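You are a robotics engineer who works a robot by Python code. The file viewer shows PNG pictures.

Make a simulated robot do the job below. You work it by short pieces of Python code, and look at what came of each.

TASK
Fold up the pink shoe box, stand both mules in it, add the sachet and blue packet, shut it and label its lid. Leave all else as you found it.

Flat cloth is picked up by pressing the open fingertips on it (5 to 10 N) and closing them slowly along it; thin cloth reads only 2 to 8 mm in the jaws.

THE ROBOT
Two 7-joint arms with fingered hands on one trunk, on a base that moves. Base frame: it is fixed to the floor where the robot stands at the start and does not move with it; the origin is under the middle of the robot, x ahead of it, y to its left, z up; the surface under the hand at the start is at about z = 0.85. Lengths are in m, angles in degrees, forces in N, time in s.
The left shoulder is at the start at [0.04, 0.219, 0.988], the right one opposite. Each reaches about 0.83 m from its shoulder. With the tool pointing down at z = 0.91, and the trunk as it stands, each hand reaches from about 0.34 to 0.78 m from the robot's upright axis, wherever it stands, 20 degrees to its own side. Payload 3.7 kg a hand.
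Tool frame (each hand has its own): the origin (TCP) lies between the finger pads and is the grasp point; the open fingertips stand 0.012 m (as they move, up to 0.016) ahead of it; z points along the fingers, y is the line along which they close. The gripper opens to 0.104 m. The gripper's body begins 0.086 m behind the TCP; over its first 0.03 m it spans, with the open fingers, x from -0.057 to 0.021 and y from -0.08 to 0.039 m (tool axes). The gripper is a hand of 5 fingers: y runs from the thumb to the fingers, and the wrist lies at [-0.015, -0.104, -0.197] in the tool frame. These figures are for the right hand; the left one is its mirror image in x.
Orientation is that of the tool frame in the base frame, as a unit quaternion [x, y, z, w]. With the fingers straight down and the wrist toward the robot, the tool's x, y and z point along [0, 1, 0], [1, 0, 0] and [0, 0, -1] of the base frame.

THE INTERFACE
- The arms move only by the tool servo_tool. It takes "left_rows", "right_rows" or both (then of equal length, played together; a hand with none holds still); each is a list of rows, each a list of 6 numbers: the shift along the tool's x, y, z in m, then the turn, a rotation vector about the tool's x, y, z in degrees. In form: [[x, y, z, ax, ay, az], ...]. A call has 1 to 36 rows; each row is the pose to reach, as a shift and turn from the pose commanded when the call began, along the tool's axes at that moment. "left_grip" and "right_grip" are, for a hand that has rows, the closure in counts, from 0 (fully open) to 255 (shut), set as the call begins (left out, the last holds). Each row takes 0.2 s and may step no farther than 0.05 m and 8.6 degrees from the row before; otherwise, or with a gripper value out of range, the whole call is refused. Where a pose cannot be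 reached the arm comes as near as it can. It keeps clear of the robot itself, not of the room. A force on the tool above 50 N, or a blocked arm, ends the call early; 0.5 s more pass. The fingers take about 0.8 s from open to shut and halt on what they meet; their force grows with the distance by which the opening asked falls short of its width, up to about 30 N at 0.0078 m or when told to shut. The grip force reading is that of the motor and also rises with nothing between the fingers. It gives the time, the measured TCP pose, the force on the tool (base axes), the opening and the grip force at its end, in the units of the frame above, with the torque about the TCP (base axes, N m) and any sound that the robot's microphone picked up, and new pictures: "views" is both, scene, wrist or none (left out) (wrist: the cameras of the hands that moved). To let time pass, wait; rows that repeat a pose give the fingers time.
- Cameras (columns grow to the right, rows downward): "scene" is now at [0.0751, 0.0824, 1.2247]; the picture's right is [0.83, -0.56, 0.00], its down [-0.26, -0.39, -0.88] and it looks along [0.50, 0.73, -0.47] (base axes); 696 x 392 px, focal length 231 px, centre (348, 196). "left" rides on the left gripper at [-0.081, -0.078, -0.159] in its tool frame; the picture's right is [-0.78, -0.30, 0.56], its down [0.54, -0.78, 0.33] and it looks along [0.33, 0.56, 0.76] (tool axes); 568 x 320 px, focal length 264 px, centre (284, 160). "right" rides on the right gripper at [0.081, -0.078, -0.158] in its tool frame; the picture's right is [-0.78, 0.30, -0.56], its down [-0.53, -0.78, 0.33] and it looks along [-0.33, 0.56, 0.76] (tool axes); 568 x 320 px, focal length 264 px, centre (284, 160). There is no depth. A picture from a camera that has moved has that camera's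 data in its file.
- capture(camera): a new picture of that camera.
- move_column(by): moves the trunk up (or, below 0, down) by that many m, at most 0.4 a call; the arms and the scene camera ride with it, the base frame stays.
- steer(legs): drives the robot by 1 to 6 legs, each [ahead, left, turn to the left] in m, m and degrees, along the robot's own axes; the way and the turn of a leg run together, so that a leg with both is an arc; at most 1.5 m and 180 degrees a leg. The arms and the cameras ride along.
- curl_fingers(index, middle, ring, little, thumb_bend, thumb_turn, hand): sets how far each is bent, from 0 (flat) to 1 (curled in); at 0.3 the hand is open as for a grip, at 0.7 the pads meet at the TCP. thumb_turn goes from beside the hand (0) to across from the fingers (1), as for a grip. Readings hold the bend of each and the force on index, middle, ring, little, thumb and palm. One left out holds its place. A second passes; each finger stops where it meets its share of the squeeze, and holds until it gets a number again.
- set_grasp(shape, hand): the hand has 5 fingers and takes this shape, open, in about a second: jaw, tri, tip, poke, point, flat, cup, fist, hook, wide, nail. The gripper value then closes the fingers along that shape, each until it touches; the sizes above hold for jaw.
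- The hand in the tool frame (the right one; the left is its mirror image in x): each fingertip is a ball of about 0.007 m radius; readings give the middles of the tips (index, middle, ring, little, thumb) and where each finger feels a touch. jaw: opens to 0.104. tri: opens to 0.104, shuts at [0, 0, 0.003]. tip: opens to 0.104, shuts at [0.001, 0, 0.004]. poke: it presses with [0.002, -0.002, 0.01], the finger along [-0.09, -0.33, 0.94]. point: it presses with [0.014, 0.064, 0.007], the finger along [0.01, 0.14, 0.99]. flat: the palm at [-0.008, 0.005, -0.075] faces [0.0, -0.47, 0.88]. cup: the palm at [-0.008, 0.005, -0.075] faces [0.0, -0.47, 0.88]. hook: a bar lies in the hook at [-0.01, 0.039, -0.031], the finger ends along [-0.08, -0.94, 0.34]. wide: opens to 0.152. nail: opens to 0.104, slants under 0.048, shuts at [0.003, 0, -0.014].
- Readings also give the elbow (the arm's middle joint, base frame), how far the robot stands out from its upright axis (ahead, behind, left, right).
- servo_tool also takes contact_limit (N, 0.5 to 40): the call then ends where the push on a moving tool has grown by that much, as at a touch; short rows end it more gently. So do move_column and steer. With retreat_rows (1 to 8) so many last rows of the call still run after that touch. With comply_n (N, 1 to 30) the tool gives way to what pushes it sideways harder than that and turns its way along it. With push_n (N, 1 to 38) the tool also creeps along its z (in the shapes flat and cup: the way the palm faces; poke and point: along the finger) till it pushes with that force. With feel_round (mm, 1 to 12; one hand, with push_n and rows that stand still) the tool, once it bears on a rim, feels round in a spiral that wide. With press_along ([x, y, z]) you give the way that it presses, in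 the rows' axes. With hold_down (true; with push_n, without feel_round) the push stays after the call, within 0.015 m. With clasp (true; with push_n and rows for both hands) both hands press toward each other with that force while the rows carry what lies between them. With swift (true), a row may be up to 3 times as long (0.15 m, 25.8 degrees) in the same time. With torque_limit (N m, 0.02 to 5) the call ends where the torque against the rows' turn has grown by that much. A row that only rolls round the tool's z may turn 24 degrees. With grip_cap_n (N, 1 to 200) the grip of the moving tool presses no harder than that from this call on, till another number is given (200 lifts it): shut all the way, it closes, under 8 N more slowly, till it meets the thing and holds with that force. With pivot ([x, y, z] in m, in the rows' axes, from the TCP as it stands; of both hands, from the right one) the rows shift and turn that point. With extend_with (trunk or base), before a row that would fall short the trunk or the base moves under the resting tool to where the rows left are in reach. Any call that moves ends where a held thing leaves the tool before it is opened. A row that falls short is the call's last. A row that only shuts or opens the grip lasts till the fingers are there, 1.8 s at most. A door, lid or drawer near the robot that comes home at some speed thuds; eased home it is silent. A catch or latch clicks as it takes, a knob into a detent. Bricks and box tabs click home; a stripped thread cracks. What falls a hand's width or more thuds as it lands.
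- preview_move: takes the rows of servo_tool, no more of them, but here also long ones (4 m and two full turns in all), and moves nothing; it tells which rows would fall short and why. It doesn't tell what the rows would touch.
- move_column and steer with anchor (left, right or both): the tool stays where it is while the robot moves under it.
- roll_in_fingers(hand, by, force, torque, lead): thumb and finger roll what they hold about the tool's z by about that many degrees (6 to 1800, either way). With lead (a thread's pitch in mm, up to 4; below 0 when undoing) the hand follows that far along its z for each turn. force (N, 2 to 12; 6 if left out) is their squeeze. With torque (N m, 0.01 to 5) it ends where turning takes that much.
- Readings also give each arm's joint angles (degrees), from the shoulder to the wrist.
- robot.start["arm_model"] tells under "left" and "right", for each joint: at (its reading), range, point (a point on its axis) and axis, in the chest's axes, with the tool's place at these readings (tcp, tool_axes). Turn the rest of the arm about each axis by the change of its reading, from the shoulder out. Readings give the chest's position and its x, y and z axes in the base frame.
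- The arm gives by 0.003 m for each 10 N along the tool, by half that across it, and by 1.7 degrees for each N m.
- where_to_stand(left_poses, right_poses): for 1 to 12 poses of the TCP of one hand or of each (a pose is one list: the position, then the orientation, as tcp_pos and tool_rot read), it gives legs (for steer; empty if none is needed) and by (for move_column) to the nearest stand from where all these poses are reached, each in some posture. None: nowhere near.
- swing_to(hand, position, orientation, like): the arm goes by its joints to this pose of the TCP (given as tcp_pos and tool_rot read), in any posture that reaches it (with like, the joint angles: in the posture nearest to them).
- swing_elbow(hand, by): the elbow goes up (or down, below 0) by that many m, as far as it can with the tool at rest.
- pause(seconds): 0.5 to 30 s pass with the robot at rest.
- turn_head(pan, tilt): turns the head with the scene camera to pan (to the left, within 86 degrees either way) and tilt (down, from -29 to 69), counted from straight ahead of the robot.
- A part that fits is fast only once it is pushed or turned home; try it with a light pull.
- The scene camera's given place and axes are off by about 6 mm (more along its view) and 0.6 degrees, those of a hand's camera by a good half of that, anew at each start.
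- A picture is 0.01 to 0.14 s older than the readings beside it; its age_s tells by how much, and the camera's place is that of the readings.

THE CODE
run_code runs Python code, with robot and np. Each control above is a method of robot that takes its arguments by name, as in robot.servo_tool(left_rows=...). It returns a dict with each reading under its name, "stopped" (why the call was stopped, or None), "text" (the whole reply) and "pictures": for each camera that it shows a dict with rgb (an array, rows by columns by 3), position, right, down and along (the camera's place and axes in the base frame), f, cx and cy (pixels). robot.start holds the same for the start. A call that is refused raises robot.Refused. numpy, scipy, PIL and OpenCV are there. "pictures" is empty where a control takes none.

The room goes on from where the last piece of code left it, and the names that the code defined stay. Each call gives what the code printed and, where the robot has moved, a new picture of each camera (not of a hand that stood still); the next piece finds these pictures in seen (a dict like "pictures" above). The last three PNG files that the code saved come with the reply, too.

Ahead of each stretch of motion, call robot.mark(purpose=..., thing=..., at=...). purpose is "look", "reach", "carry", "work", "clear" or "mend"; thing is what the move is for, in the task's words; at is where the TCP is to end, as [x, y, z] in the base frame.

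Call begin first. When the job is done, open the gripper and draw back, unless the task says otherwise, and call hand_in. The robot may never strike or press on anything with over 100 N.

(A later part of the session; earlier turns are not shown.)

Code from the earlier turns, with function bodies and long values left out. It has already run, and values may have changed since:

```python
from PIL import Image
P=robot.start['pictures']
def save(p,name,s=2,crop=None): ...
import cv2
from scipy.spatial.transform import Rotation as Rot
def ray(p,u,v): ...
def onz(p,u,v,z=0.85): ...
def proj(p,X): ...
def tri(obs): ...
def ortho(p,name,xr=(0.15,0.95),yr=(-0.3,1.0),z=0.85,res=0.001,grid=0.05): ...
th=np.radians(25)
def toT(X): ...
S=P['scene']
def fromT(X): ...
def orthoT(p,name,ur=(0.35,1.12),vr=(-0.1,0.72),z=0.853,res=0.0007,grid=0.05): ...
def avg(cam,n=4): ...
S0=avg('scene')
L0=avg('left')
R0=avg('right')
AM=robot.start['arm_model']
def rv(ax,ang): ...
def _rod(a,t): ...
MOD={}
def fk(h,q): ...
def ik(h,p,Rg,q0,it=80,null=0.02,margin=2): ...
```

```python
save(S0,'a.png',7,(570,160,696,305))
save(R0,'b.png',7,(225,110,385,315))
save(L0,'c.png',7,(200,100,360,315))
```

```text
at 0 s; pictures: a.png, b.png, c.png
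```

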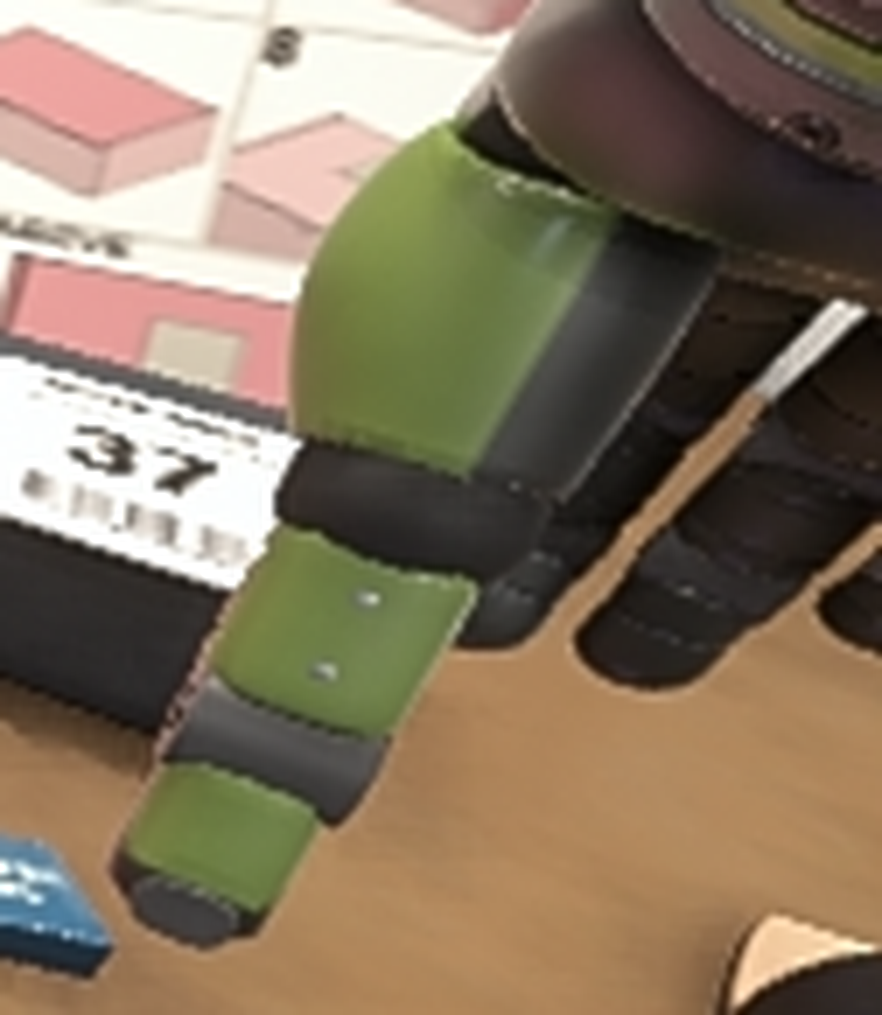

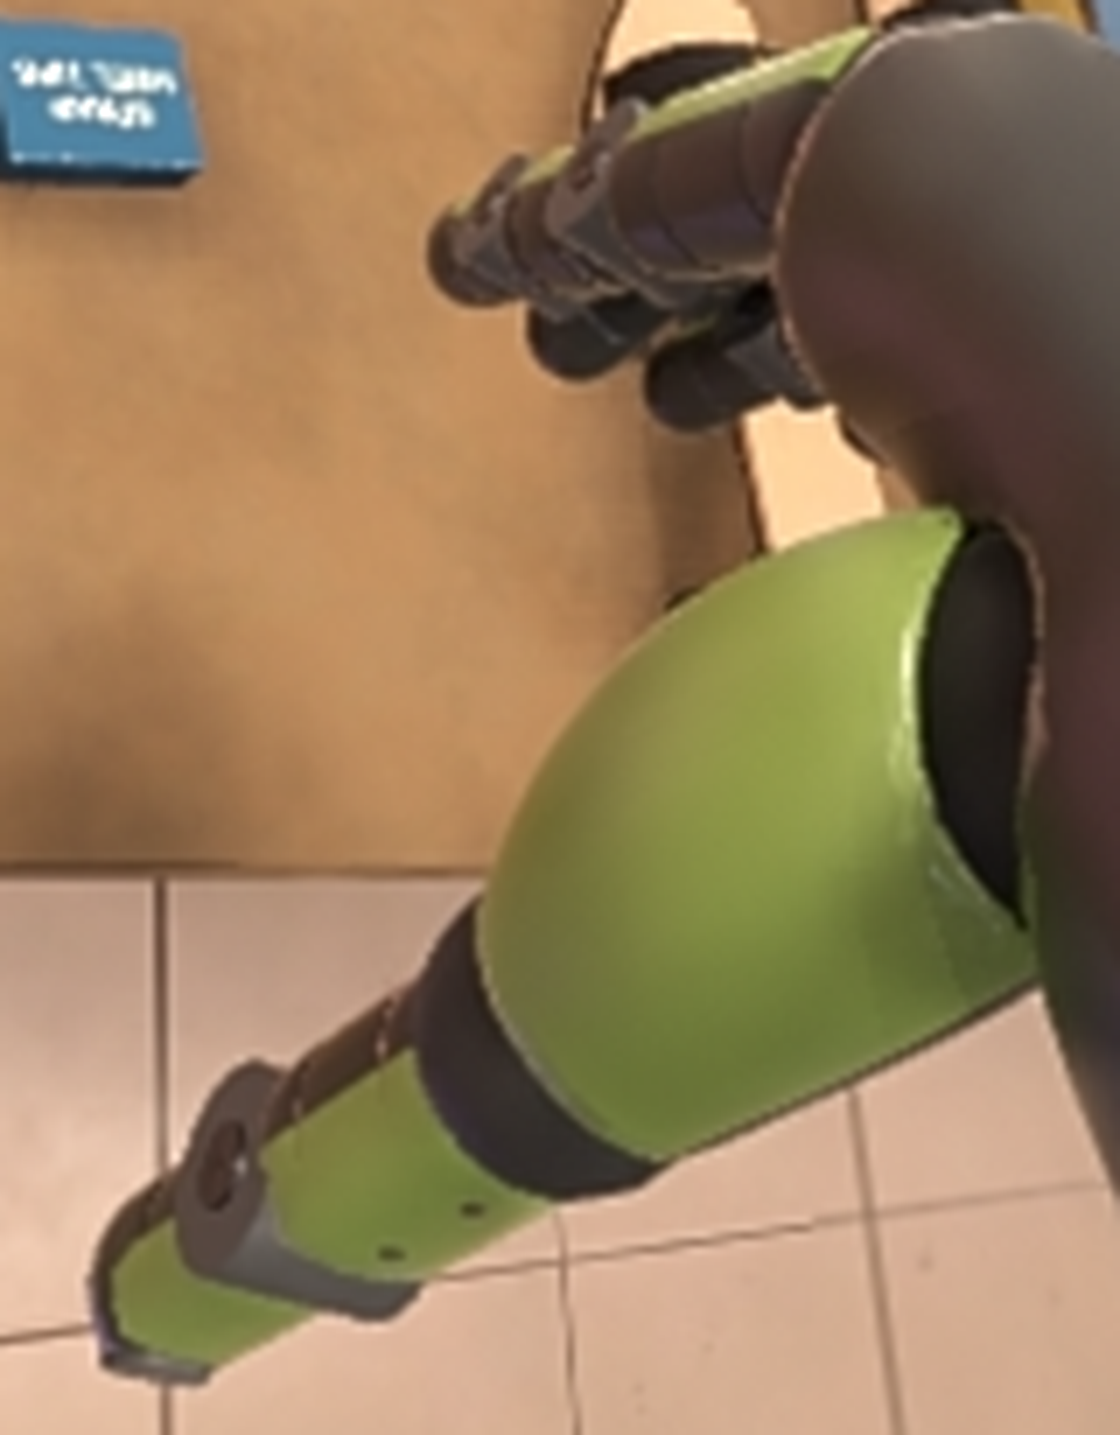

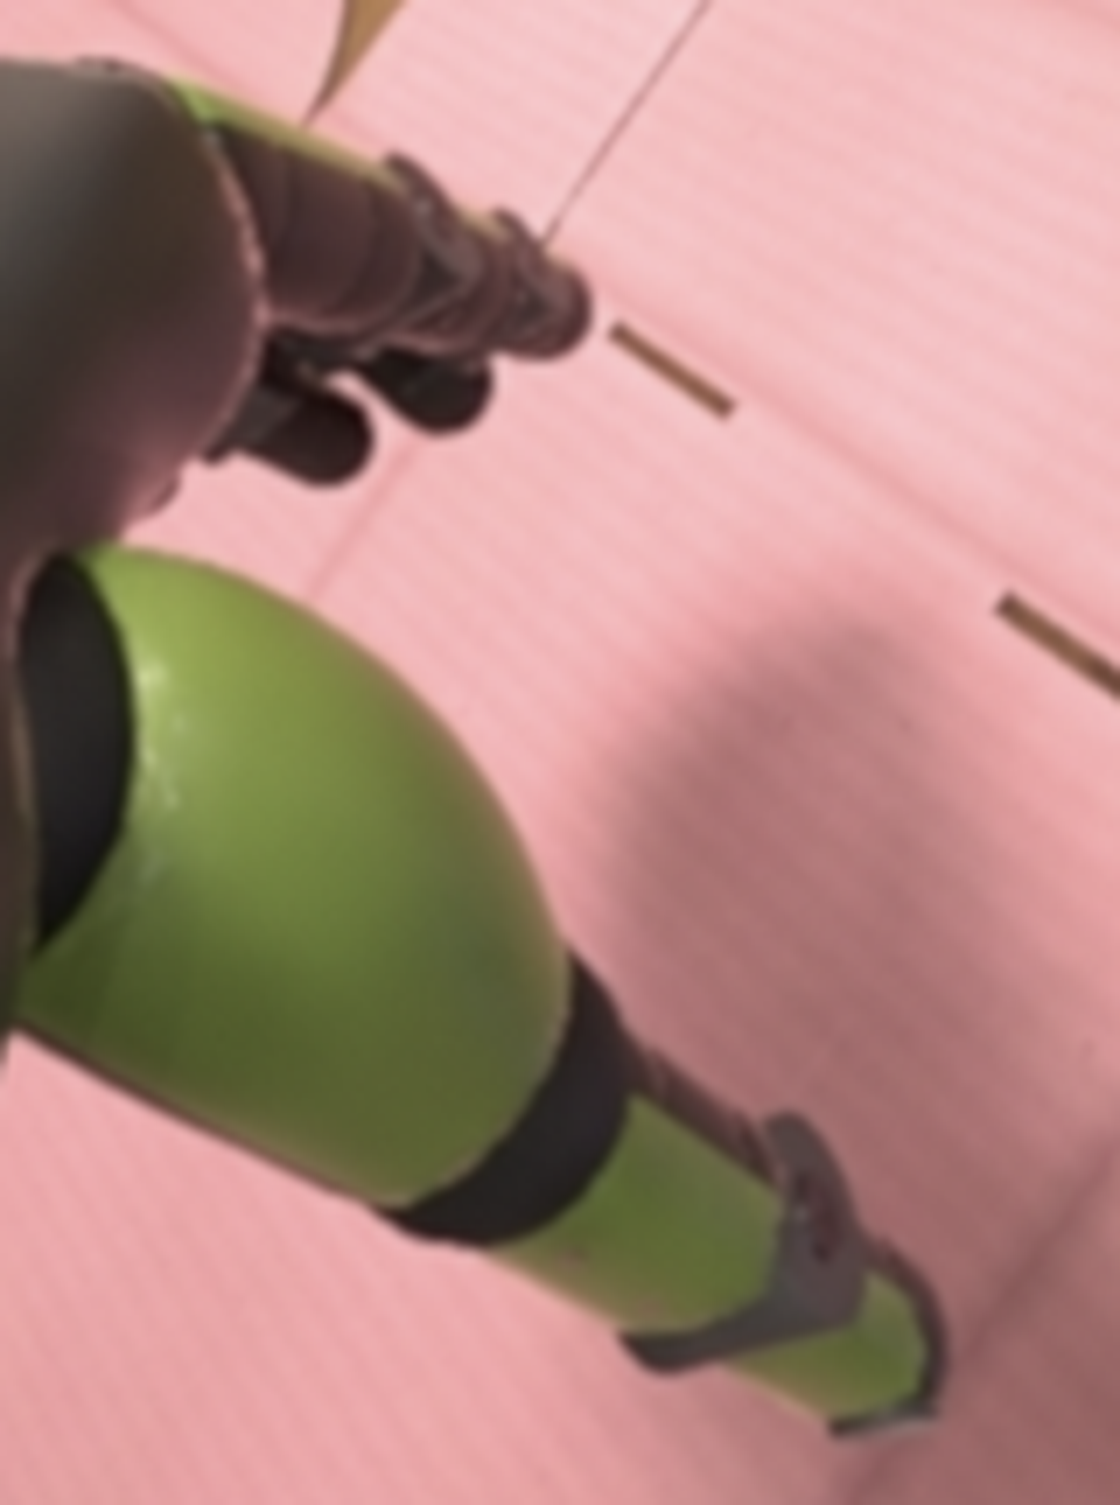

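```python
import time
st=robot.start
def pose(r,h): return np.array(r[h+'_tcp_pos']),Rot.from_quat(r[h+'_tool_rot']).as_matrix()
pR,RR=pose(st,'right')
def ontoolx(p,u,v,x,pt=pR,Rt=RR):
    o,d=ray(p,u,v);o=Rt.T@(o-pt);d=Rt.T@d
    return o+d*(x-o[0])/d[0]
c=lambda u,v:(225+u/7-0.5,110+v/7-0.5)
print('idx tip',ontoolx(R0,*c(475,258),0.006))
print('idx DIP',ontoolx(R0,*c(495,215),0.015))
print('idx PIP',ontoolx(R0,*c(585,175),0.018))
print('idx prox',ontoolx(R0,*c(790,150),0.018))
print('th tip',ontoolx(R0,*c(150,1295),0.0))
print('th IP',ontoolx(R0,*c(228,1165),0.009))
print('th MCP',ontoolx(R0,*c(550,1070),0.002))
print('th base',ontoolx(R0,*c(960,720),0.005))
for f in st['right_fingertips']: print(proj(R0,pR+RR@np.array(f)), (proj(R0,pR+RR@np.array(f))-[225,110]+0.5)*7)
print(st['text'][-600:])
```

```text
idx tip [0.006  0.0605 0.0085]
idx DIP [ 0.015   0.0498 -0.0124]
idx PIP [ 0.018   0.0405 -0.0356]
idx prox [ 0.018   0.025  -0.0679]
th tip [ 0.     -0.0591  0.0097]
th IP [ 0.009  -0.0511 -0.0144]
th MCP [ 0.002  -0.0417 -0.0445]
th base [ 0.005  -0.0225 -0.082 ]
[295.146  146.3524] [494.5217 257.9665]
[309.4784 156.5291] [594.8486 329.2039]
[326.8237 165.4983] [716.2659 391.9882]
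[355.518  168.8109] [917.126  415.1761]
[251.0929 294.6667] [ 186.1502 1296.1668]
3, 0.3, 0.97]
right_finger forces: [0.0, 0.0, 0.0, 0.0, 0.1, 0.1]
right_fingertips: [[0.0059, 0.058, 0.0033], [-0.0109, 0.0589, 0.0042], [-0.0278, 0.0584, -0.0003], [-0.0431, 0.0571, -0.02], [0.0007, -0.059, 0.0014]]
right_joint angles: [121.4, 4.3, -75.8, 88.1, -96.2, 103.5, -97.6]
right_elbow: [0.3098, -0.2267, 1.1576]
trunk travel left (down, up): [-0.225, 0.246]
robot x, y, heading: [0.0033, 0.0002, 0.3]
stands out: [0.496, 0.428, 0.604, 0.282]
chest position: [0.0013, 0.0019, 0.9878]
chest axes: [[1.0, 0.0, -0.0005], [0.0, 1.0, -0.0023], [0.0005, 0.0023, 1.0]]
head pan, tilt: [55.6, 27.8]
at 0 s; pictures: none, as the robot has not moved
```

```python
for px in [(45,391),(68,374),(80,391),(142,245),(130,391),(270,391),(400,391)]:
    print(px,toT(onz(S0,*px,0)))
RT=Rot.from_euler('z',th).as_matrix()
def unit(v): v=np.asarray(v,float);return v/np.linalg.norm(v)
def Rzy(z,y):
    z=unit(z);y=np.asarray(y,float);y=unit(y-z*(y@z));return np.stack([np.cross(y,z),y,z],1)
def rot(ax,deg): return _rod(unit(ax),np.radians(deg))
U,V,Z=np.eye(3)
RDOWN=Rzy(-Z,U)
def reach(h,p,R,chest,q0=None,heading=0):
    Rc=rot(Z,heading)
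    if q0 is None:q0=[30,40,0,90,60,-50,0] if h=='left' else [30,40,0,90,-60,50,0]
    q,e,a,pts=ik(h,Rc.T@(np.asarray(p)-chest),Rc.T@R,q0)
    return q,e,a,pts@Rc.T+chest
for ch in ([0.03,0.35,1.13],[0.08,0.35,1.13],[0.08,0.35,1.2]):
    ch=np.array(ch);print(ch)
    for nm,h,p,R in [('hold','right',[0.59,0.25,0.865],rot(Z,45)@RDOWN),('hold2','right',[0.49,0.35,0.865],rot(Z,45)@RDOWN),
                     ('front','left',[0.33,0.42,0.85],rot(Z,-30)@rot(V,-35)@RDOWN),
                     ('ear','left',[0.62,0.58,0.87],rot(U,-55)@rot(Z,90)@RDOWN),('ear2','left',[0.62,0.54,0.92],rot(Z,90)@RDOWN)]:
        q,e,a,pts=reach(h,p,R,ch,MOD[h]['at']);print(nm,q.round(0),round(e,4),round(a,1),pts[3],pts[5])
```

```text
(45, 391) [-0.1478  1.4301  0.    ]
(68, 374) [-0.0764  1.4361  0.    ]
(80, 391) [-0.07    1.2987  0.    ]
(142, 245) [0.5134 2.219  0.    ]
(130, 391) [0.0411 1.111  0.    ]
(270, 391) [0.3524 0.5852 0.    ]
(400, 391) [0.6417 0.0964 0.    ]
[0.03 0.35 1.13]
hold [  88.   37.  -99.   89.  -98.   43. -170.] 0.0001 0.0 [ 0.333  -0.0485  1.1161] [0.5265 0.1656 1.0623]
hold2 [  84.   31.  -96.  109. -122.   54. -137.] 0.0 0.0 [ 0.3507 -0.0159  1.0973] [0.4267 0.2655 1.0623]
front [-36.  12. -15. 142.  21. -32. -20.] 0.0257 2.3 [-0.0968  0.6298  0.8677] [0.1749 0.5324 0.9209]
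ear [-64. 145.  29.  74. 149. -51.  95.] 0.0328 3.6 [0.3157 0.7406 1.2322] [0.5633 0.6862 1.0844]
ear2 [-64. 145.  56.  94.  87. -88. 142.] 0.0908 12.7 [0.3165 0.735  1.2397] [0.5121 0.5337 1.154 ]
[0.08 0.35 1.13]
hold [  82.   43.  -92.  102. -109.   48. -161.] 0.0 0.0 [ 0.3613 -0.0748  1.0953] [0.5266 0.1655 1.0623]
hold2 [  84.   32.  -97.  119. -128.   58. -127.] 0.0 0.0 [ 0.3961 -0.0244  1.0968] [0.4267 0.2655 1.0623]
front [-52.   7. -13. 142.  43. -21. -51.] 0.0369 4.2 [-0.1173  0.6     0.9218] [0.167  0.5303 0.9012]
ear [-64. 145.  28.  78. 150. -50.  94.] 0.0017 0.2 [0.3656 0.741  1.2318] [0.6028 0.682  1.0696]
ear2 [-64. 145.  57. 100.  88. -92. 147.] 0.07 9.9 [0.3664 0.7348 1.2399] [0.5408 0.517  1.149 ]
[0.08 0.35 1.2 ]
hold [  78.   41. -100.   98. -115.   39. -158.] 0.0 0.0 [ 0.3654 -0.0652  1.1456] [0.5266 0.1655 1.0623]
hold2 [  78.   31. -104.  115. -139.   52. -123.] 0.0 0.0 [ 0.3952 -0.0165  1.1373] [0.4267 0.2655 1.0623]
front [-52.   6. -12. 138.  45. -23. -54.] 0.0 0.0 [-0.1185  0.5941  0.9923] [0.1655 0.5324 0.9516]
ear [-64. 145.  20.  86. 153. -37.  91.] 0.0376 3.3 [0.3648 0.743  1.3003] [0.5667 0.686  1.0951]
ear2 [-64. 145.  48. 103.  86. -81. 150.] 0.0892 12.0 [0.3665 0.7364 1.3072] [0.53   0.5343 1.1709]
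at 0 s; pictures: none, as the robot has not moved
```

```python
LAST=dict(robot.start)
def upd(r):
    global LAST
    LAST=dict(LAST);LAST.update({k:v for k,v in r.items() if k!='pictures'});return r
def poseT(h,r=None):
    p,R=pose(r or LAST,h);return toT(p),RT.T@R
def mark(purpose,thing,atT): robot.mark(purpose=purpose,thing=thing,at=[round(float(x),3) for x in fromT(atT)])
def standT():
    x,y,hd=LAST['robot x, y, heading'];return toT([x,y,0])[:2],hd-25
def leg_to(u,v,hd=0):
    x,y,h0=LAST['robot x, y, heading'];g=fromT([u,v,0])[:2]-[x,y]
    d=rot(Z,-h0)[:2,:2]@g;t=np.radians(25+hd-h0)
    if abs(t)>1e-4:
        Vm=np.array([[np.sin(t),-(1-np.cos(t))],[1-np.cos(t),np.sin(t)]])/t;d=np.linalg.solve(Vm,d)
    return [float(d[0]),float(d[1]),float(np.degrees(t))]
def show(r,hs=('left','right')):
    print('t',r.get('time_s'),'stopped',r.get('stopped'),[(k,r[k]) for k in r if 'sound' in k or 'heard' in k])
    for h in hs:
        p,R=poseT(h)
        print(' ',h,'p',p,'z',R[:,2].round(2),'y',R[:,1].round(2),'F',toT(LAST[h+'_contact_force']).round(1),'open',LAST[h+'_opening'],'ff',LAST[h+'_finger forces'],'q',LAST[h+'_joint angles'])
mark('reach','pink shoe box',[0.58,0.30,1.12])
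r=upd(robot.move_column(by=0.16));show(r)
lg=leg_to(0.05,0.34);print(lg)
r=upd(robot.steer(legs=[lg]));show(r);print(standT())
mark('look','pink shoe box',poseT('right')[0])
r=upd(robot.turn_head(pan=0,tilt=45));print(r['text'])
```

```text
t 2.5 stopped None []
  left p [0.5148 0.2015 1.1236] z [-0. -0. -1.] y [ 0.91 -0.42 -0.  ] F [-0.1 -0.9  0. ] open 0.1036 ff [0.0, 0.1, 0.1, 0.0, 0.0, 0.1] q [12.5, 94.3, 21.6, 117.2, 92.2, -85.7, 28.8]
  right p [ 0.4118 -0.1112  1.2067] z [-0. -0. -1.] y [ 0.91 -0.42 -0.  ] F [-0.4 -0.2  0.3] open 0.1037 ff [0.0, 0.0, 0.0, 0.0, 0.1, 0.0] q [121.5, 4.3, -75.7, 88.0, -96.1, 103.7, -97.8]
[-0.027352239530880004, 0.34602708972791735, 24.7]
t 5.5 stopped None []
  left p [0.433  0.7361 1.1241] z [-0. -0. -1.] y [ 1.   -0.01 -0.  ] F [ 0.   0.  -0.4] open 0.1036 ff [0.1, 0.0, 0.0, 0.0, 0.0, 0.1] q [12.6, 94.3, 21.7, 117.1, 92.2, -85.7, 28.7]
  right p [0.4696 0.4101 1.207 ] z [-0. -0. -1.] y [ 1.   -0.01 -0.  ] F [ 0.3 -0.1 -0.5] open 0.1037 ff [0.0, 0.1, 0.1, 0.0, 0.0, 0.0] q [121.6, 4.2, -75.7, 87.8, -96.1, 103.7, -97.8]
(array([0.0487, 0.3352]), -0.1999999999999993)
time_s: 7.2
left_tcp_pos: [0.0818, 0.849, 1.1253]
left_tool_rot: [0.54, 0.842, -0.001, 0.0]
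left_contact_force: [-0.7, -0.5, 1.1]
left_torque: [0.01, 0.01, -0.01]
left_opening: 0.1036
left_finger_force: 0.1
left_shape: jaw
left_bend: [0.3, 0.3, 0.3, 0.3, 0.3, 0.97]
left_finger forces: [0.1, 0.0, 0.0, 0.0, 0.1, 0.0]
left_fingertips: [[-0.0061, 0.0588, 0.0037], [0.0114, 0.0593, 0.003], [0.0278, 0.0603, 0.0], [0.0434, 0.0573, -0.0194], [-0.0001, -0.0589, 0.0023]]
left_joint angles: [12.5, 94.4, 21.7, 117.1, 92.2, -85.7, 28.7]
left_elbow: [-0.2728, 0.835, 1.1806]
right_tcp_pos: [0.2521, 0.5701, 1.2076]
right_tool_rot: [0.54, 0.841, -0.002, -0.001]
right_contact_force: [-0.3, 0.3, -1.1]
right_torque: [-0.01, -0.03, 0.01]
right_opening: 0.1037
right_finger_force: 0.0
right_shape: jaw
right_bend: [0.3, 0.3, 0.3, 0.3, 0.3, 0.97]
right_finger forces: [0.0, 0.1, 0.0, 0.0, 0.0, 0.0]
right_fingertips: [[0.0059, 0.058, 0.0033], [-0.0109, 0.0589, 0.0042], [-0.0278, 0.0584, -0.0003], [-0.0431, 0.0571, -0.02], [0.0007, -0.059, 0.0014]]
right_joint angles: [121.6, 4.2, -75.7, 87.8, -96.1, 103.6, -97.8]
right_elbow: [0.2719, 0.2504, 1.3175]
trunk travel left (down, up): [-0.383, 0.088]
robot x, y, heading: [-0.0975, 0.3244, 24.8]
stands out: [0.496, 0.355, 0.604, 0.281]
chest position: [-0.0987, 0.3296, 1.1448]
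chest axes: [[0.9093, 0.4161, -0.0012], [-0.4161, 0.9093, -0.0022], [0.0001, 0.0025, 1.0]]
head pan, tilt: [0.0, 44.9]
at 7 s; pictures: scene, right, left
```

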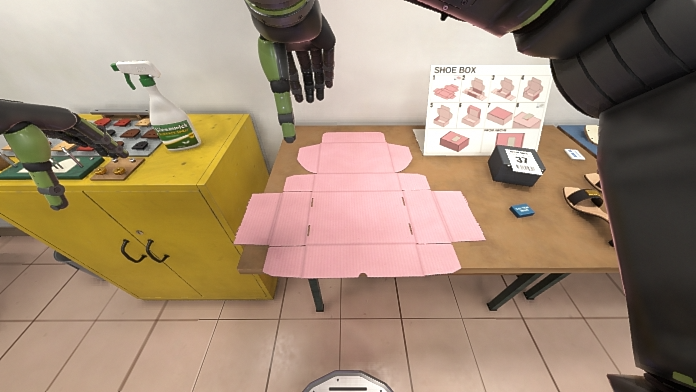

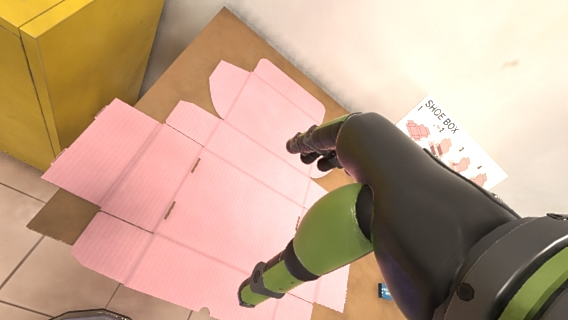

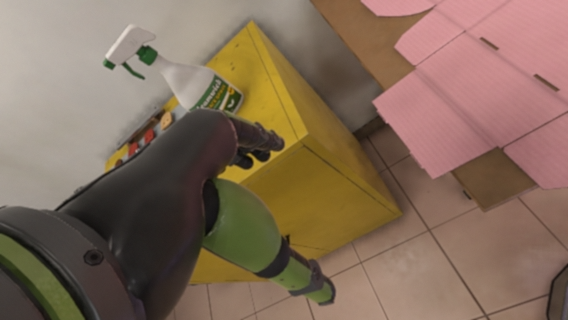

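```python
S1=avg('scene');L1=avg('left');R1=avg('right')
orthoT(S1,'a.png');orthoT(R1,'b.png');orthoT(L1,'c.png',vr=(0.3,0.9))
X,e=tri([(S1,198.5,185),(L1,299.5,140)]);print('cab corner',toT(X),e)
X,e=tri([(S1,248,113.5),(L1,251,20)]);print('cab corner back',toT(X),e)
X,e=tri([(S1,237,268),(L1,483,210),(R1,27,225)]);print('table corner',toT(X),e)
```

```text
cab corner [0.6585 0.7762 0.8967] [array([-0.6,  1. ]), array([-0.3, -1.7])]
cab corner back [1.0974 0.7578 0.9058] [array([0. , 1.1]), array([-0.9, -1.5])]
table corner [0.4208 0.6001 0.8484] [array([-0.4,  0.9]), array([ 0.4, -2. ]), array([-1. , -0.4])]
at 7 s; pictures: a.png, b.png, c.png
```

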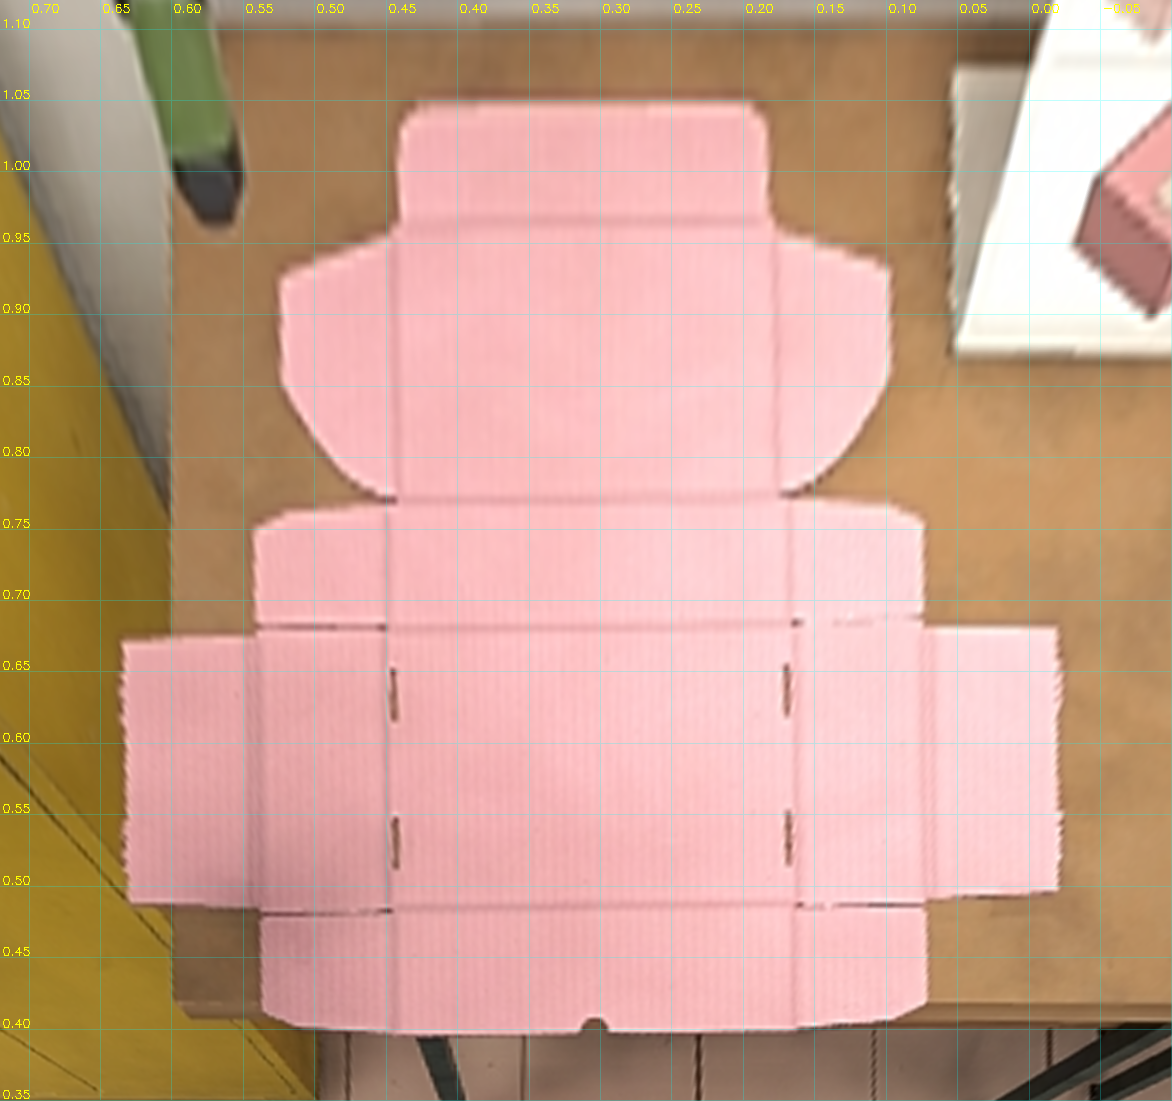

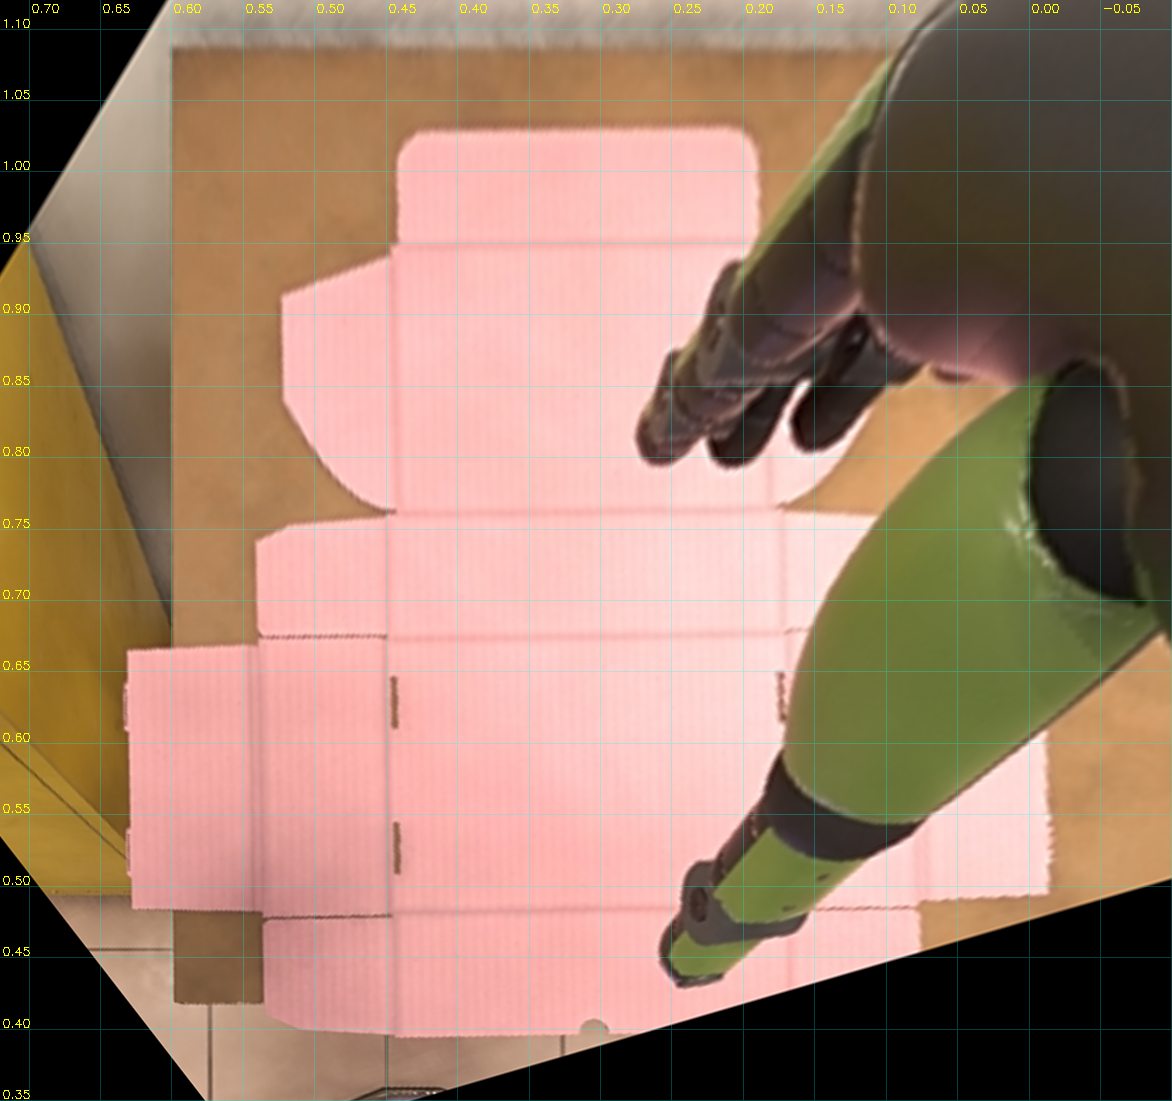

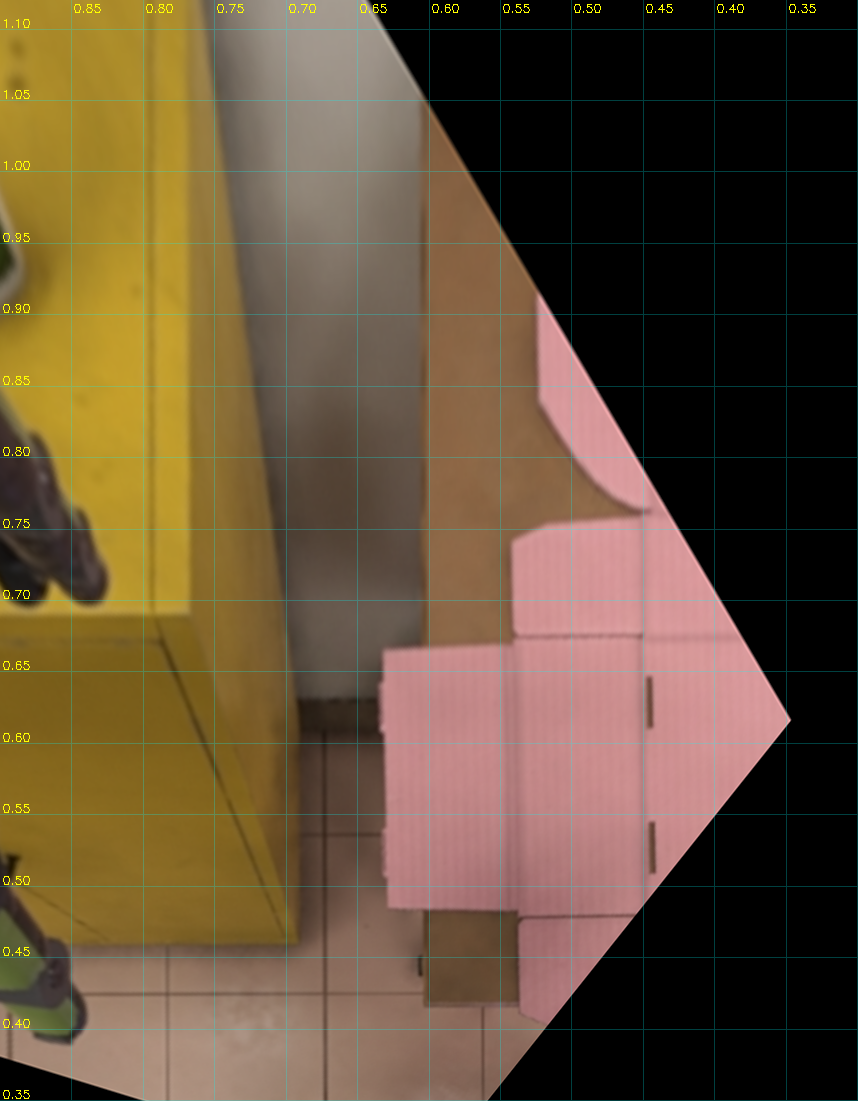

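```python
from scipy.optimize import least_squares
def o2px(p,c,r,vmax=0.72,umax=1.12,res=0.0007,z=0.853): return proj(p,fromT([umax-r*res,vmax-c*res,z]))
OB=[('scene',S0,0.72,dict(LB=(383,692),LF=(387,840),RB=(780,687),RF=(783,838),RIb=(1051,629),RIf=(1054,893),LIf=(118,903),LIb=(108,635),Rfl=(882,268))),
('left',L0,0.72,dict(RB=(790,699),RF=(793,843),RIb=(1055,640),RIf=(1058,896),Rfl=(889,289))),
('right',R0,0.22,dict(RIb=(340,641),RIf=(344,896))),
('scene',S1,0.72,dict(LB=(393,693),LF=(396,842),RB=(787,690),RF=(789,838),RIb=(1058,628),RIf=(1058,890),LIf=(129,901),LIb=(123,642),Rfl=(889,267),Lfl=(280,276),TC=(173,1003))),
('right',R1,0.72,dict(LB=(394,702),LF=(397,848),RB=(781,697),LIb=(128,650),LIf=(133,908),RIf=(1049,893),Lfl=(282,295),TC=(174,1003))),
('left',L1,0.9,dict(LB=(649,702),LF=(652,848),LIb=(383,649),LIf=(388,908),TC=(424,1005)))]
names=sorted({k for o in OB for k in o[3]})
def corr(p,c):
    Rc=np.stack([p['right'],p['down'],p['along']],1);q=dict(p)
    q['position']=np.array(p['position'])+Rc@c[:3];R2=Rc@Rot.from_rotvec(c[3:6]).as_matrix()
    q['right'],q['down'],q['along']=R2.T;return q
cams=['scene','left','right']
obs=[(cam,p,k,o2px(p,*cr,vmax=vm)) for cam,p,vm,d in OB for k,cr in d.items()]
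x0=np.r_[np.zeros(18),0.853,np.concatenate([toT(onz(*[(o[1],*o[3]) for o in obs if o[2]==k][0],0.853))[:2] for k in names])]
def res(x):
    C={c:x[6*i:6*i+6] for i,c in enumerate(cams)};out=[]
    for cam,p,k,px in obs:
        i=names.index(k);X=fromT([x[19+2*i],x[20+2*i],x[18]-(0.002 if k=='TC' else 0)])
        out+=list((proj(corr(p,C[cam]),X)-px)/0.4)
    for c in cams:
        s=1 if c=='scene' else 0.55
        out+=list(C[c][:3]/(0.004*s))+list(C[c][3:]/(0.007*s))
    return np.array(out)
sol=least_squares(res,x0);x=sol.x
CAL={c:x[6*i:6*i+6] for i,c in enumerate(cams)};print(CAL,'z',x[18],'rms',np.sqrt(np.mean(sol.fun[:-18]**2))*0.4)
print(np.sqrt(np.diag(np.linalg.inv(sol.jac.T@sol.jac)))[18:23])
for i,k in enumerate(names):print(k,x[19+2*i:21+2*i])
def cal(p,cam): return corr(p,CAL[cam])
def look(cam,n=3): return cal(avg(cam,n),cam)
a=orthoT(cal(S1,'scene'),None,z=x[18],res=0.0006);b=orthoT(cal(R1,'right'),'b.png',z=x[18],res=0.0006)
Image.fromarray(a).save('a.png')
```

```text
{'scene': array([ 0.0019,  0.0021,  0.0003, -0.0099, -0.0015,  0.0008]), 'left': array([ 0.0007,  0.0039, -0.0009, -0.0009,  0.0047, -0.0036]), 'right': array([ 0.0017,  0.002 , -0.0031, -0.0041, -0.0033,  0.001 ])} z 0.849430480269585 rms 0.24516847921112506
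[0.0015 0.001  0.0014 0.0009 0.0013]
LB [0.6261 0.4435]
LF [0.5232 0.4412]
LIb [0.6626 0.6312]
LIf [0.4807 0.6277]
Lfl [0.9124 0.5214]
RB [0.6284 0.1692]
RF [0.5267 0.167 ]
RIb [ 0.6708 -0.0179]
RIf [ 0.49   -0.0205]
Rfl [0.9159 0.0998]
TC [0.4133 0.6004]
at 7 s; pictures: b.png, a.png
```

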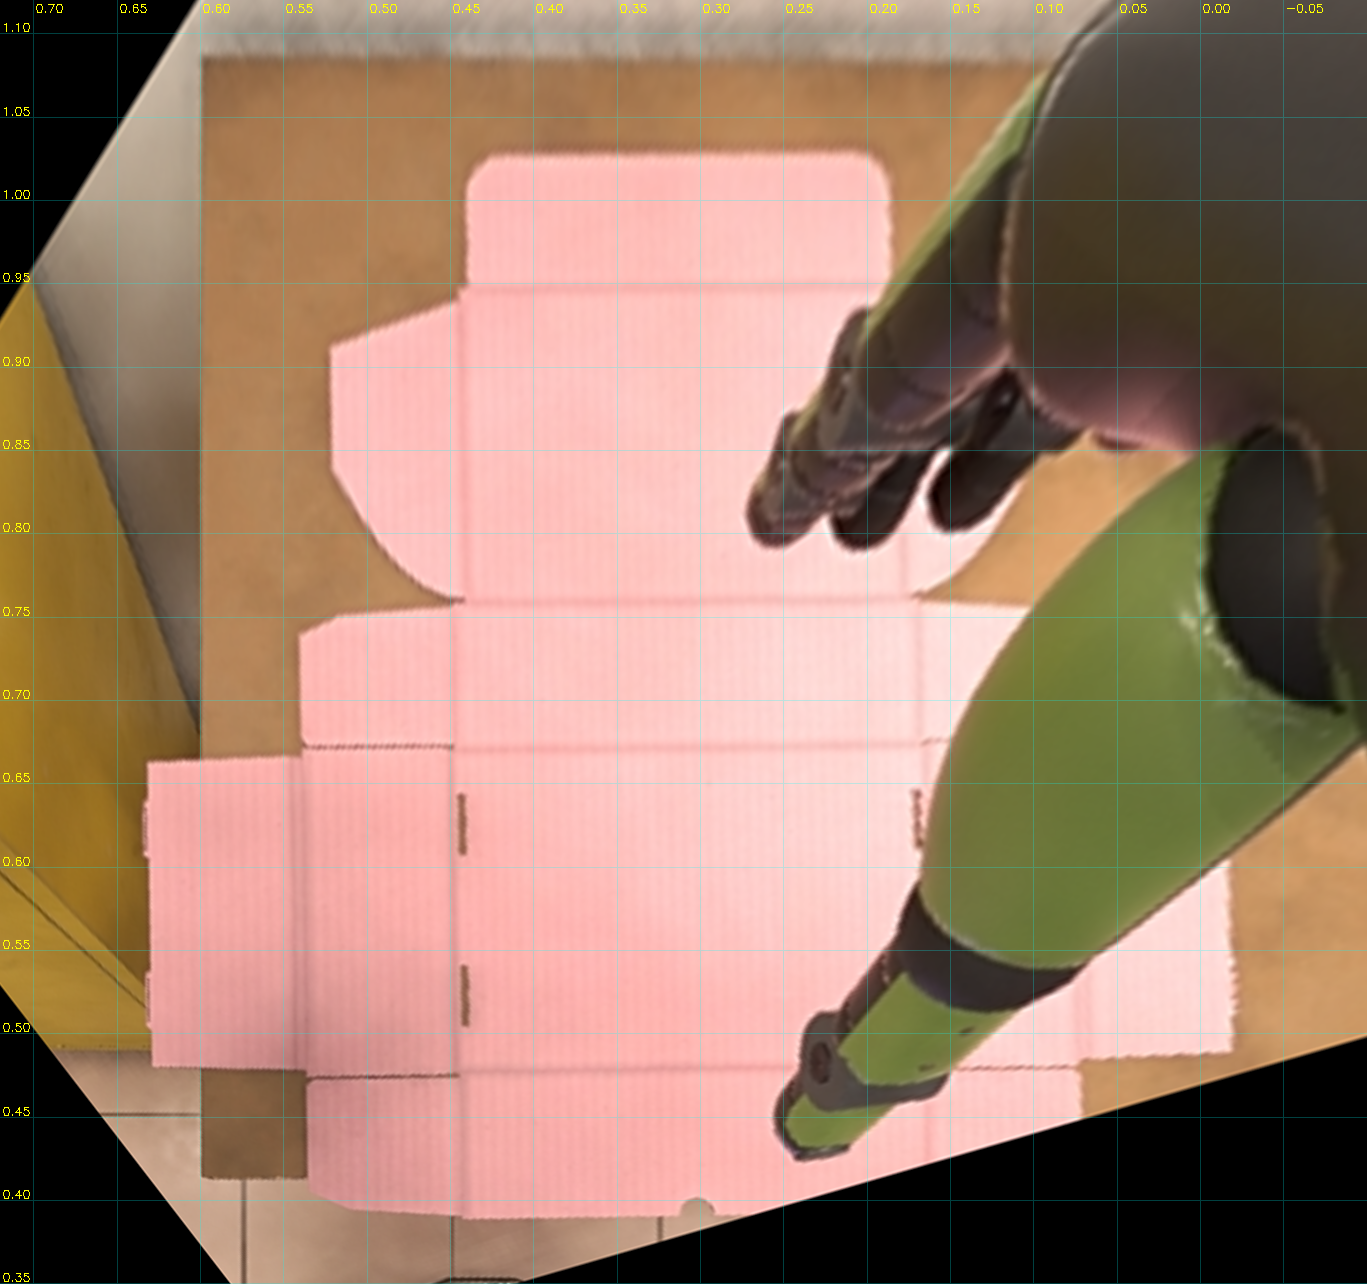

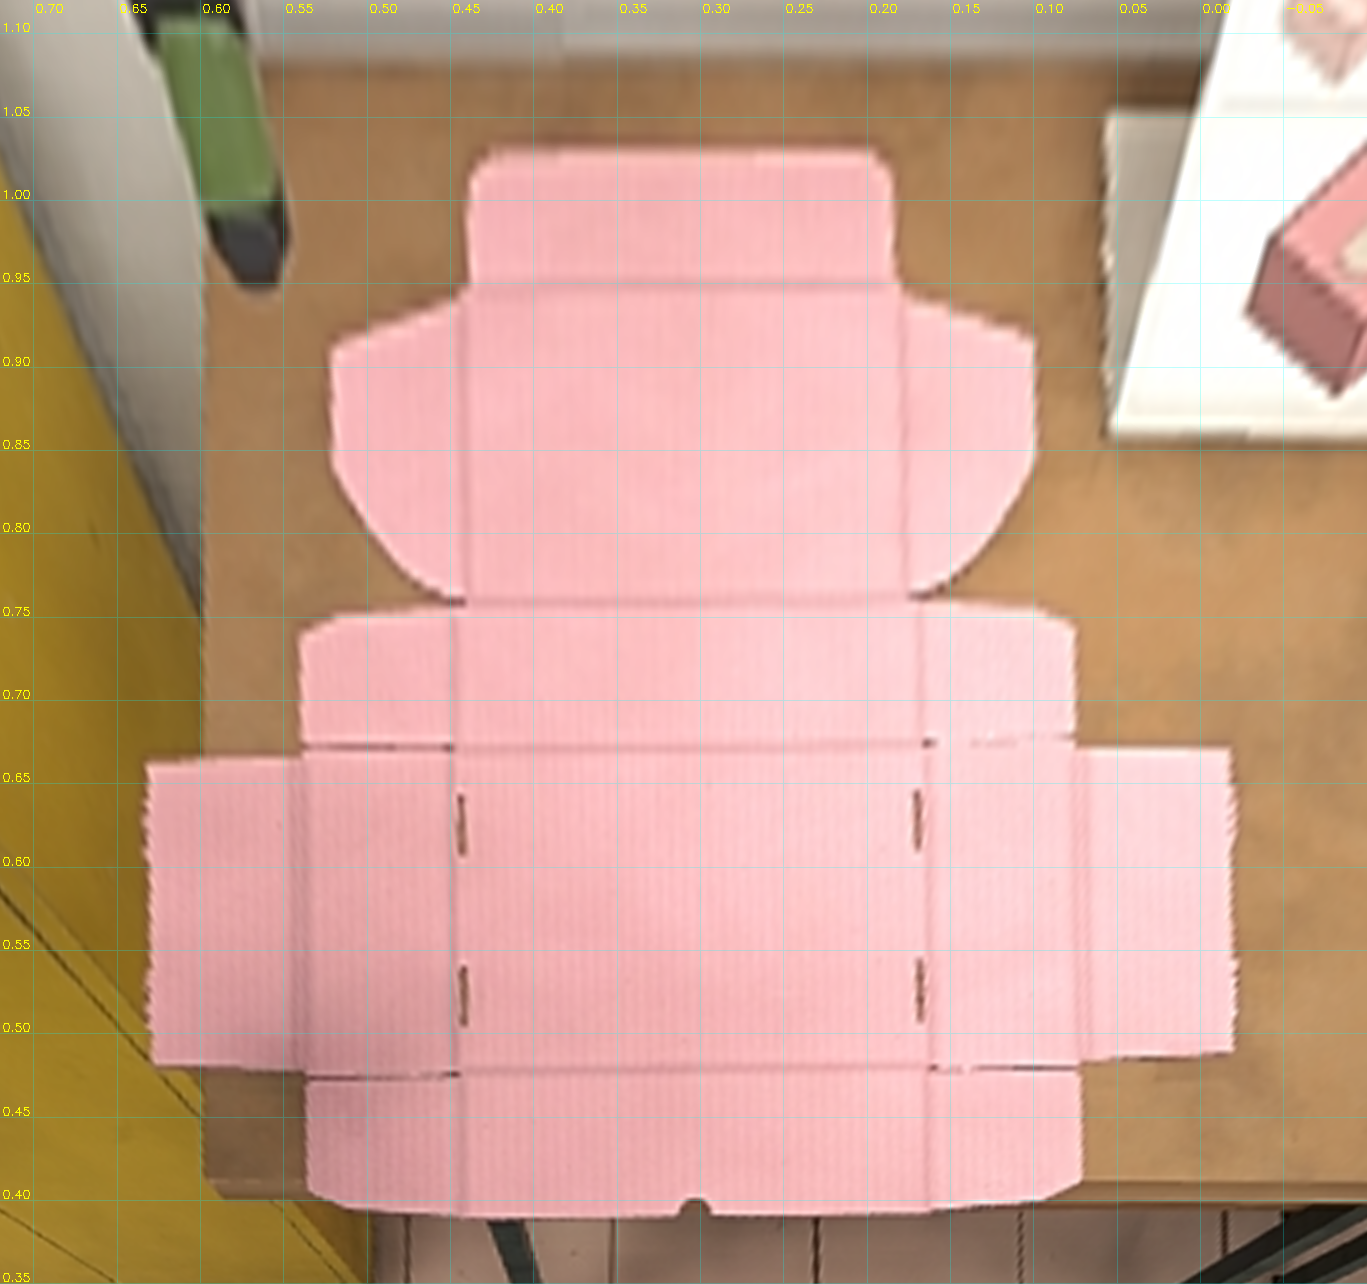

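```python
from scipy.interpolate import PchipInterpolator, CubicSpline
from scipy.spatial.transform import Slerp, RotationSpline
ZT=0.848; ZB=0.850
BOX=dict(u=0.576,v=0.3052,yaw=0.8,z=ZB,F=0,B=0,FL=0,FR=0,BL=0,BR=0,SL=0,SR=0,TL=0,TR=0,IL=0,IR=0,Lid=0,DL=0,DR=0,Tuck=0)
HA,HB,HW=0.0965,0.1425,0.088
def frames(s):
    # each frame: origin, e (away from hinge), t (along hinge), n (inner normal)
    R=rot(Z,s['yaw'])@rot(U,s.get('roll',0))@rot(V,s.get('pitch',0));o=np.array([s['u'],s['v'],s['z']]);A,B,N=R.T;Fm={}
    def ch(o,e,t,n,ang):
        c,sn=np.cos(np.radians(ang)),np.sin(np.radians(ang));return (o,c*e+sn*n,t,c*n-sn*e)
    Fm['base']=(o,A,B,N)
    Fm['F']=ch(o-A*HA,-A,B,N,s['F']);Fm['B']=ch(o+A*HA,A,B,N,s['B'])
    o2,e,t,n=Fm['B'];Fm['Lid']=ch(o2+e*HW,e,t,n,s['Lid'])
    o2,e,t,n=Fm['Lid'];Fm['Tuck']=ch(o2+e*0.187,e,t,n,s['Tuck'])
    for k,g in(('L',1),('R',-1)):
        for w in'FB':
            o2,e,t,n=Fm[w];Fm[w+k]=ch(o2+g*t*0.139,g*t,e,n,s[w+k])
        o2,e,t,n=Fm['Lid'];Fm['D'+k]=ch(o2+g*t*0.1315,g*t,e,n,s['D'+k])
        Fm['S'+k]=ch(o+g*B*HB,g*B,A,N,s['S'+k])
        o2,e,t,n=Fm['S'+k];Fm['T'+k]=ch(o2+e*0.0895,e,t,n,s['T'+k])
        o2,e,t,n=Fm['T'+k];Fm['I'+k]=ch(o2+e*0.007,e,t,n,s['I'+k])
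    return Fm
rect=lambda l,w:[(0,-w),(l,-w),(l,w),(0,w)]
EAR=[(0,0.003),(0.093,0.003),(0.093,0.069),(0.070,0.081),(0,0.086)]
FLAP=[(0,0.002),(0.018,0.005),(0.04,0.02),(0.06,0.045),(0.08,0.081),(0.08,0.154),(0,0.182)]
POLY=dict(base=[(-HA,-HB),(HA,-HB),(HA,HB),(-HA,HB)],F=rect(HW,0.139),B=rect(HW,0.139),Lid=rect(0.187,0.1315),
 Tuck=[(0,-.127),(.065,-.127),(.076,-.122),(.081,-.111),(.081,.111),(.076,.122),(.065,.127),(0,.127)],FL=EAR,FR=EAR,BL=EAR,BR=EAR,DL=FLAP,DR=FLAP,
 SL=rect(0.0895,0.0965),SR=rect(0.0895,0.0965),TL=rect(0.007,0.095),TR=rect(0.007,0.095),IL=[(0,-.094),(.0855,-.091),(.0855,.091),(0,.094)],IR=[(0,-.094),(.0855,-.091),(.0855,.091),(0,.094)])
def PT(s,k,a,b=0,c=0):
    o,e,t,n=frames(s)[k];return o+a*e+b*t+c*n
def polys(s):
    Fm=frames(s);return {k:np.array([Fm[k][0]+a*Fm[k][1]+b*Fm[k][2] for a,b in POLY[k]]) for k in POLY}
def W(s=None,**k): d=dict(s or BOX);d.update(k);return d
TIPS_OPEN=np.array([[0.006,0.059,0.003],[-0.011,0.059,0.004],[-0.028,0.06,0],[-0.043,0.057,-0.019],[0,-0.06,0.002]])
TIPS_SHUT=np.array([[0.006,0.007,0.004],[-0.011,0.007,0.004],[-0.027,0.008,0],[-0.042,0.01,-0.012],[0,-0.008,0.003]])
MCP=np.array([[0.010,0.021,-0.078],[-0.010,0.021,-0.078],[-0.028,0.02,-0.081],[-0.045,0.016,-0.087],[0.003,-0.022,-0.085]])
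FLEN=[0.092,0.092,0.092,0.082,0.097]
def mir(h): return np.array([-1,1,1]) if h=='left' else np.ones(3)
def tipsg(h,g):
    f=g/255;return (TIPS_OPEN*(1-f)+TIPS_SHUT*f)*mir(h)
def hand_spheres(h,tips):
    tips=np.array(tips)*mir(h);S=[];N=[]
    for i in range(5):
        a,b=MCP[i],tips[i];d=b-a;L=np.linalg.norm(d);sag=np.sqrt(max(FLEN[i]**2-L**2,0)*3/16)
        n=unit(np.cross(d,[1,0,0]))*(1 if i<4 else -1)
        for t in np.linspace(0,1,9):
            r=(0.012-0.0045*t) if i<4 else (0.019-0.023*t if t<0.4 else 0.0105-0.003*t)
            if t==1:r=0.007
            S.append([*(a+d*t+n*sag*4*t*(1-t)),r]);N.append(['idx','mid','ring','lit','thumb'][i]+('_tip' if t>0.8 else ''))
    for x_ in(-0.039,-0.018,0.003):
        for t in np.linspace(0,1,4):
            S.append([x_*(1-0.3*t)-0.004*t,0.018-0.055*t,-0.088-0.028*t,0.019+0.003*t]);N.append('palm')
    for t in np.linspace(0,1,3): S.append([-0.015,-0.055-0.03*t,-0.131-0.04*t,0.033]);N.append('wrist')
    S.append([-0.015,-0.104,-0.197,0.05]);N.append('wrist')
    S.append([0.086,-0.085,-0.167,0.03]);N.append('cam');S.append([0.045,-0.085,-0.167,0.015]);N.append('cam')
    S=np.array(S);S[:,:3]*=mir(h);return S,N
def world_sph(h,p,R,tips):
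    S,N=hand_spheres(h,tips);return np.c_[S[:,:3]@R.T+p,S[:,3]],N
from matplotlib.path import Path as MPath
```

```text
Traceback (most recent call last):
  File "code12", line 60, in <module>
    from matplotlib.path import Path as MPath
ModuleNotFoundError: No module named 'matplotlib'
at 7 s; pictures: none, as the robot has not moved
```

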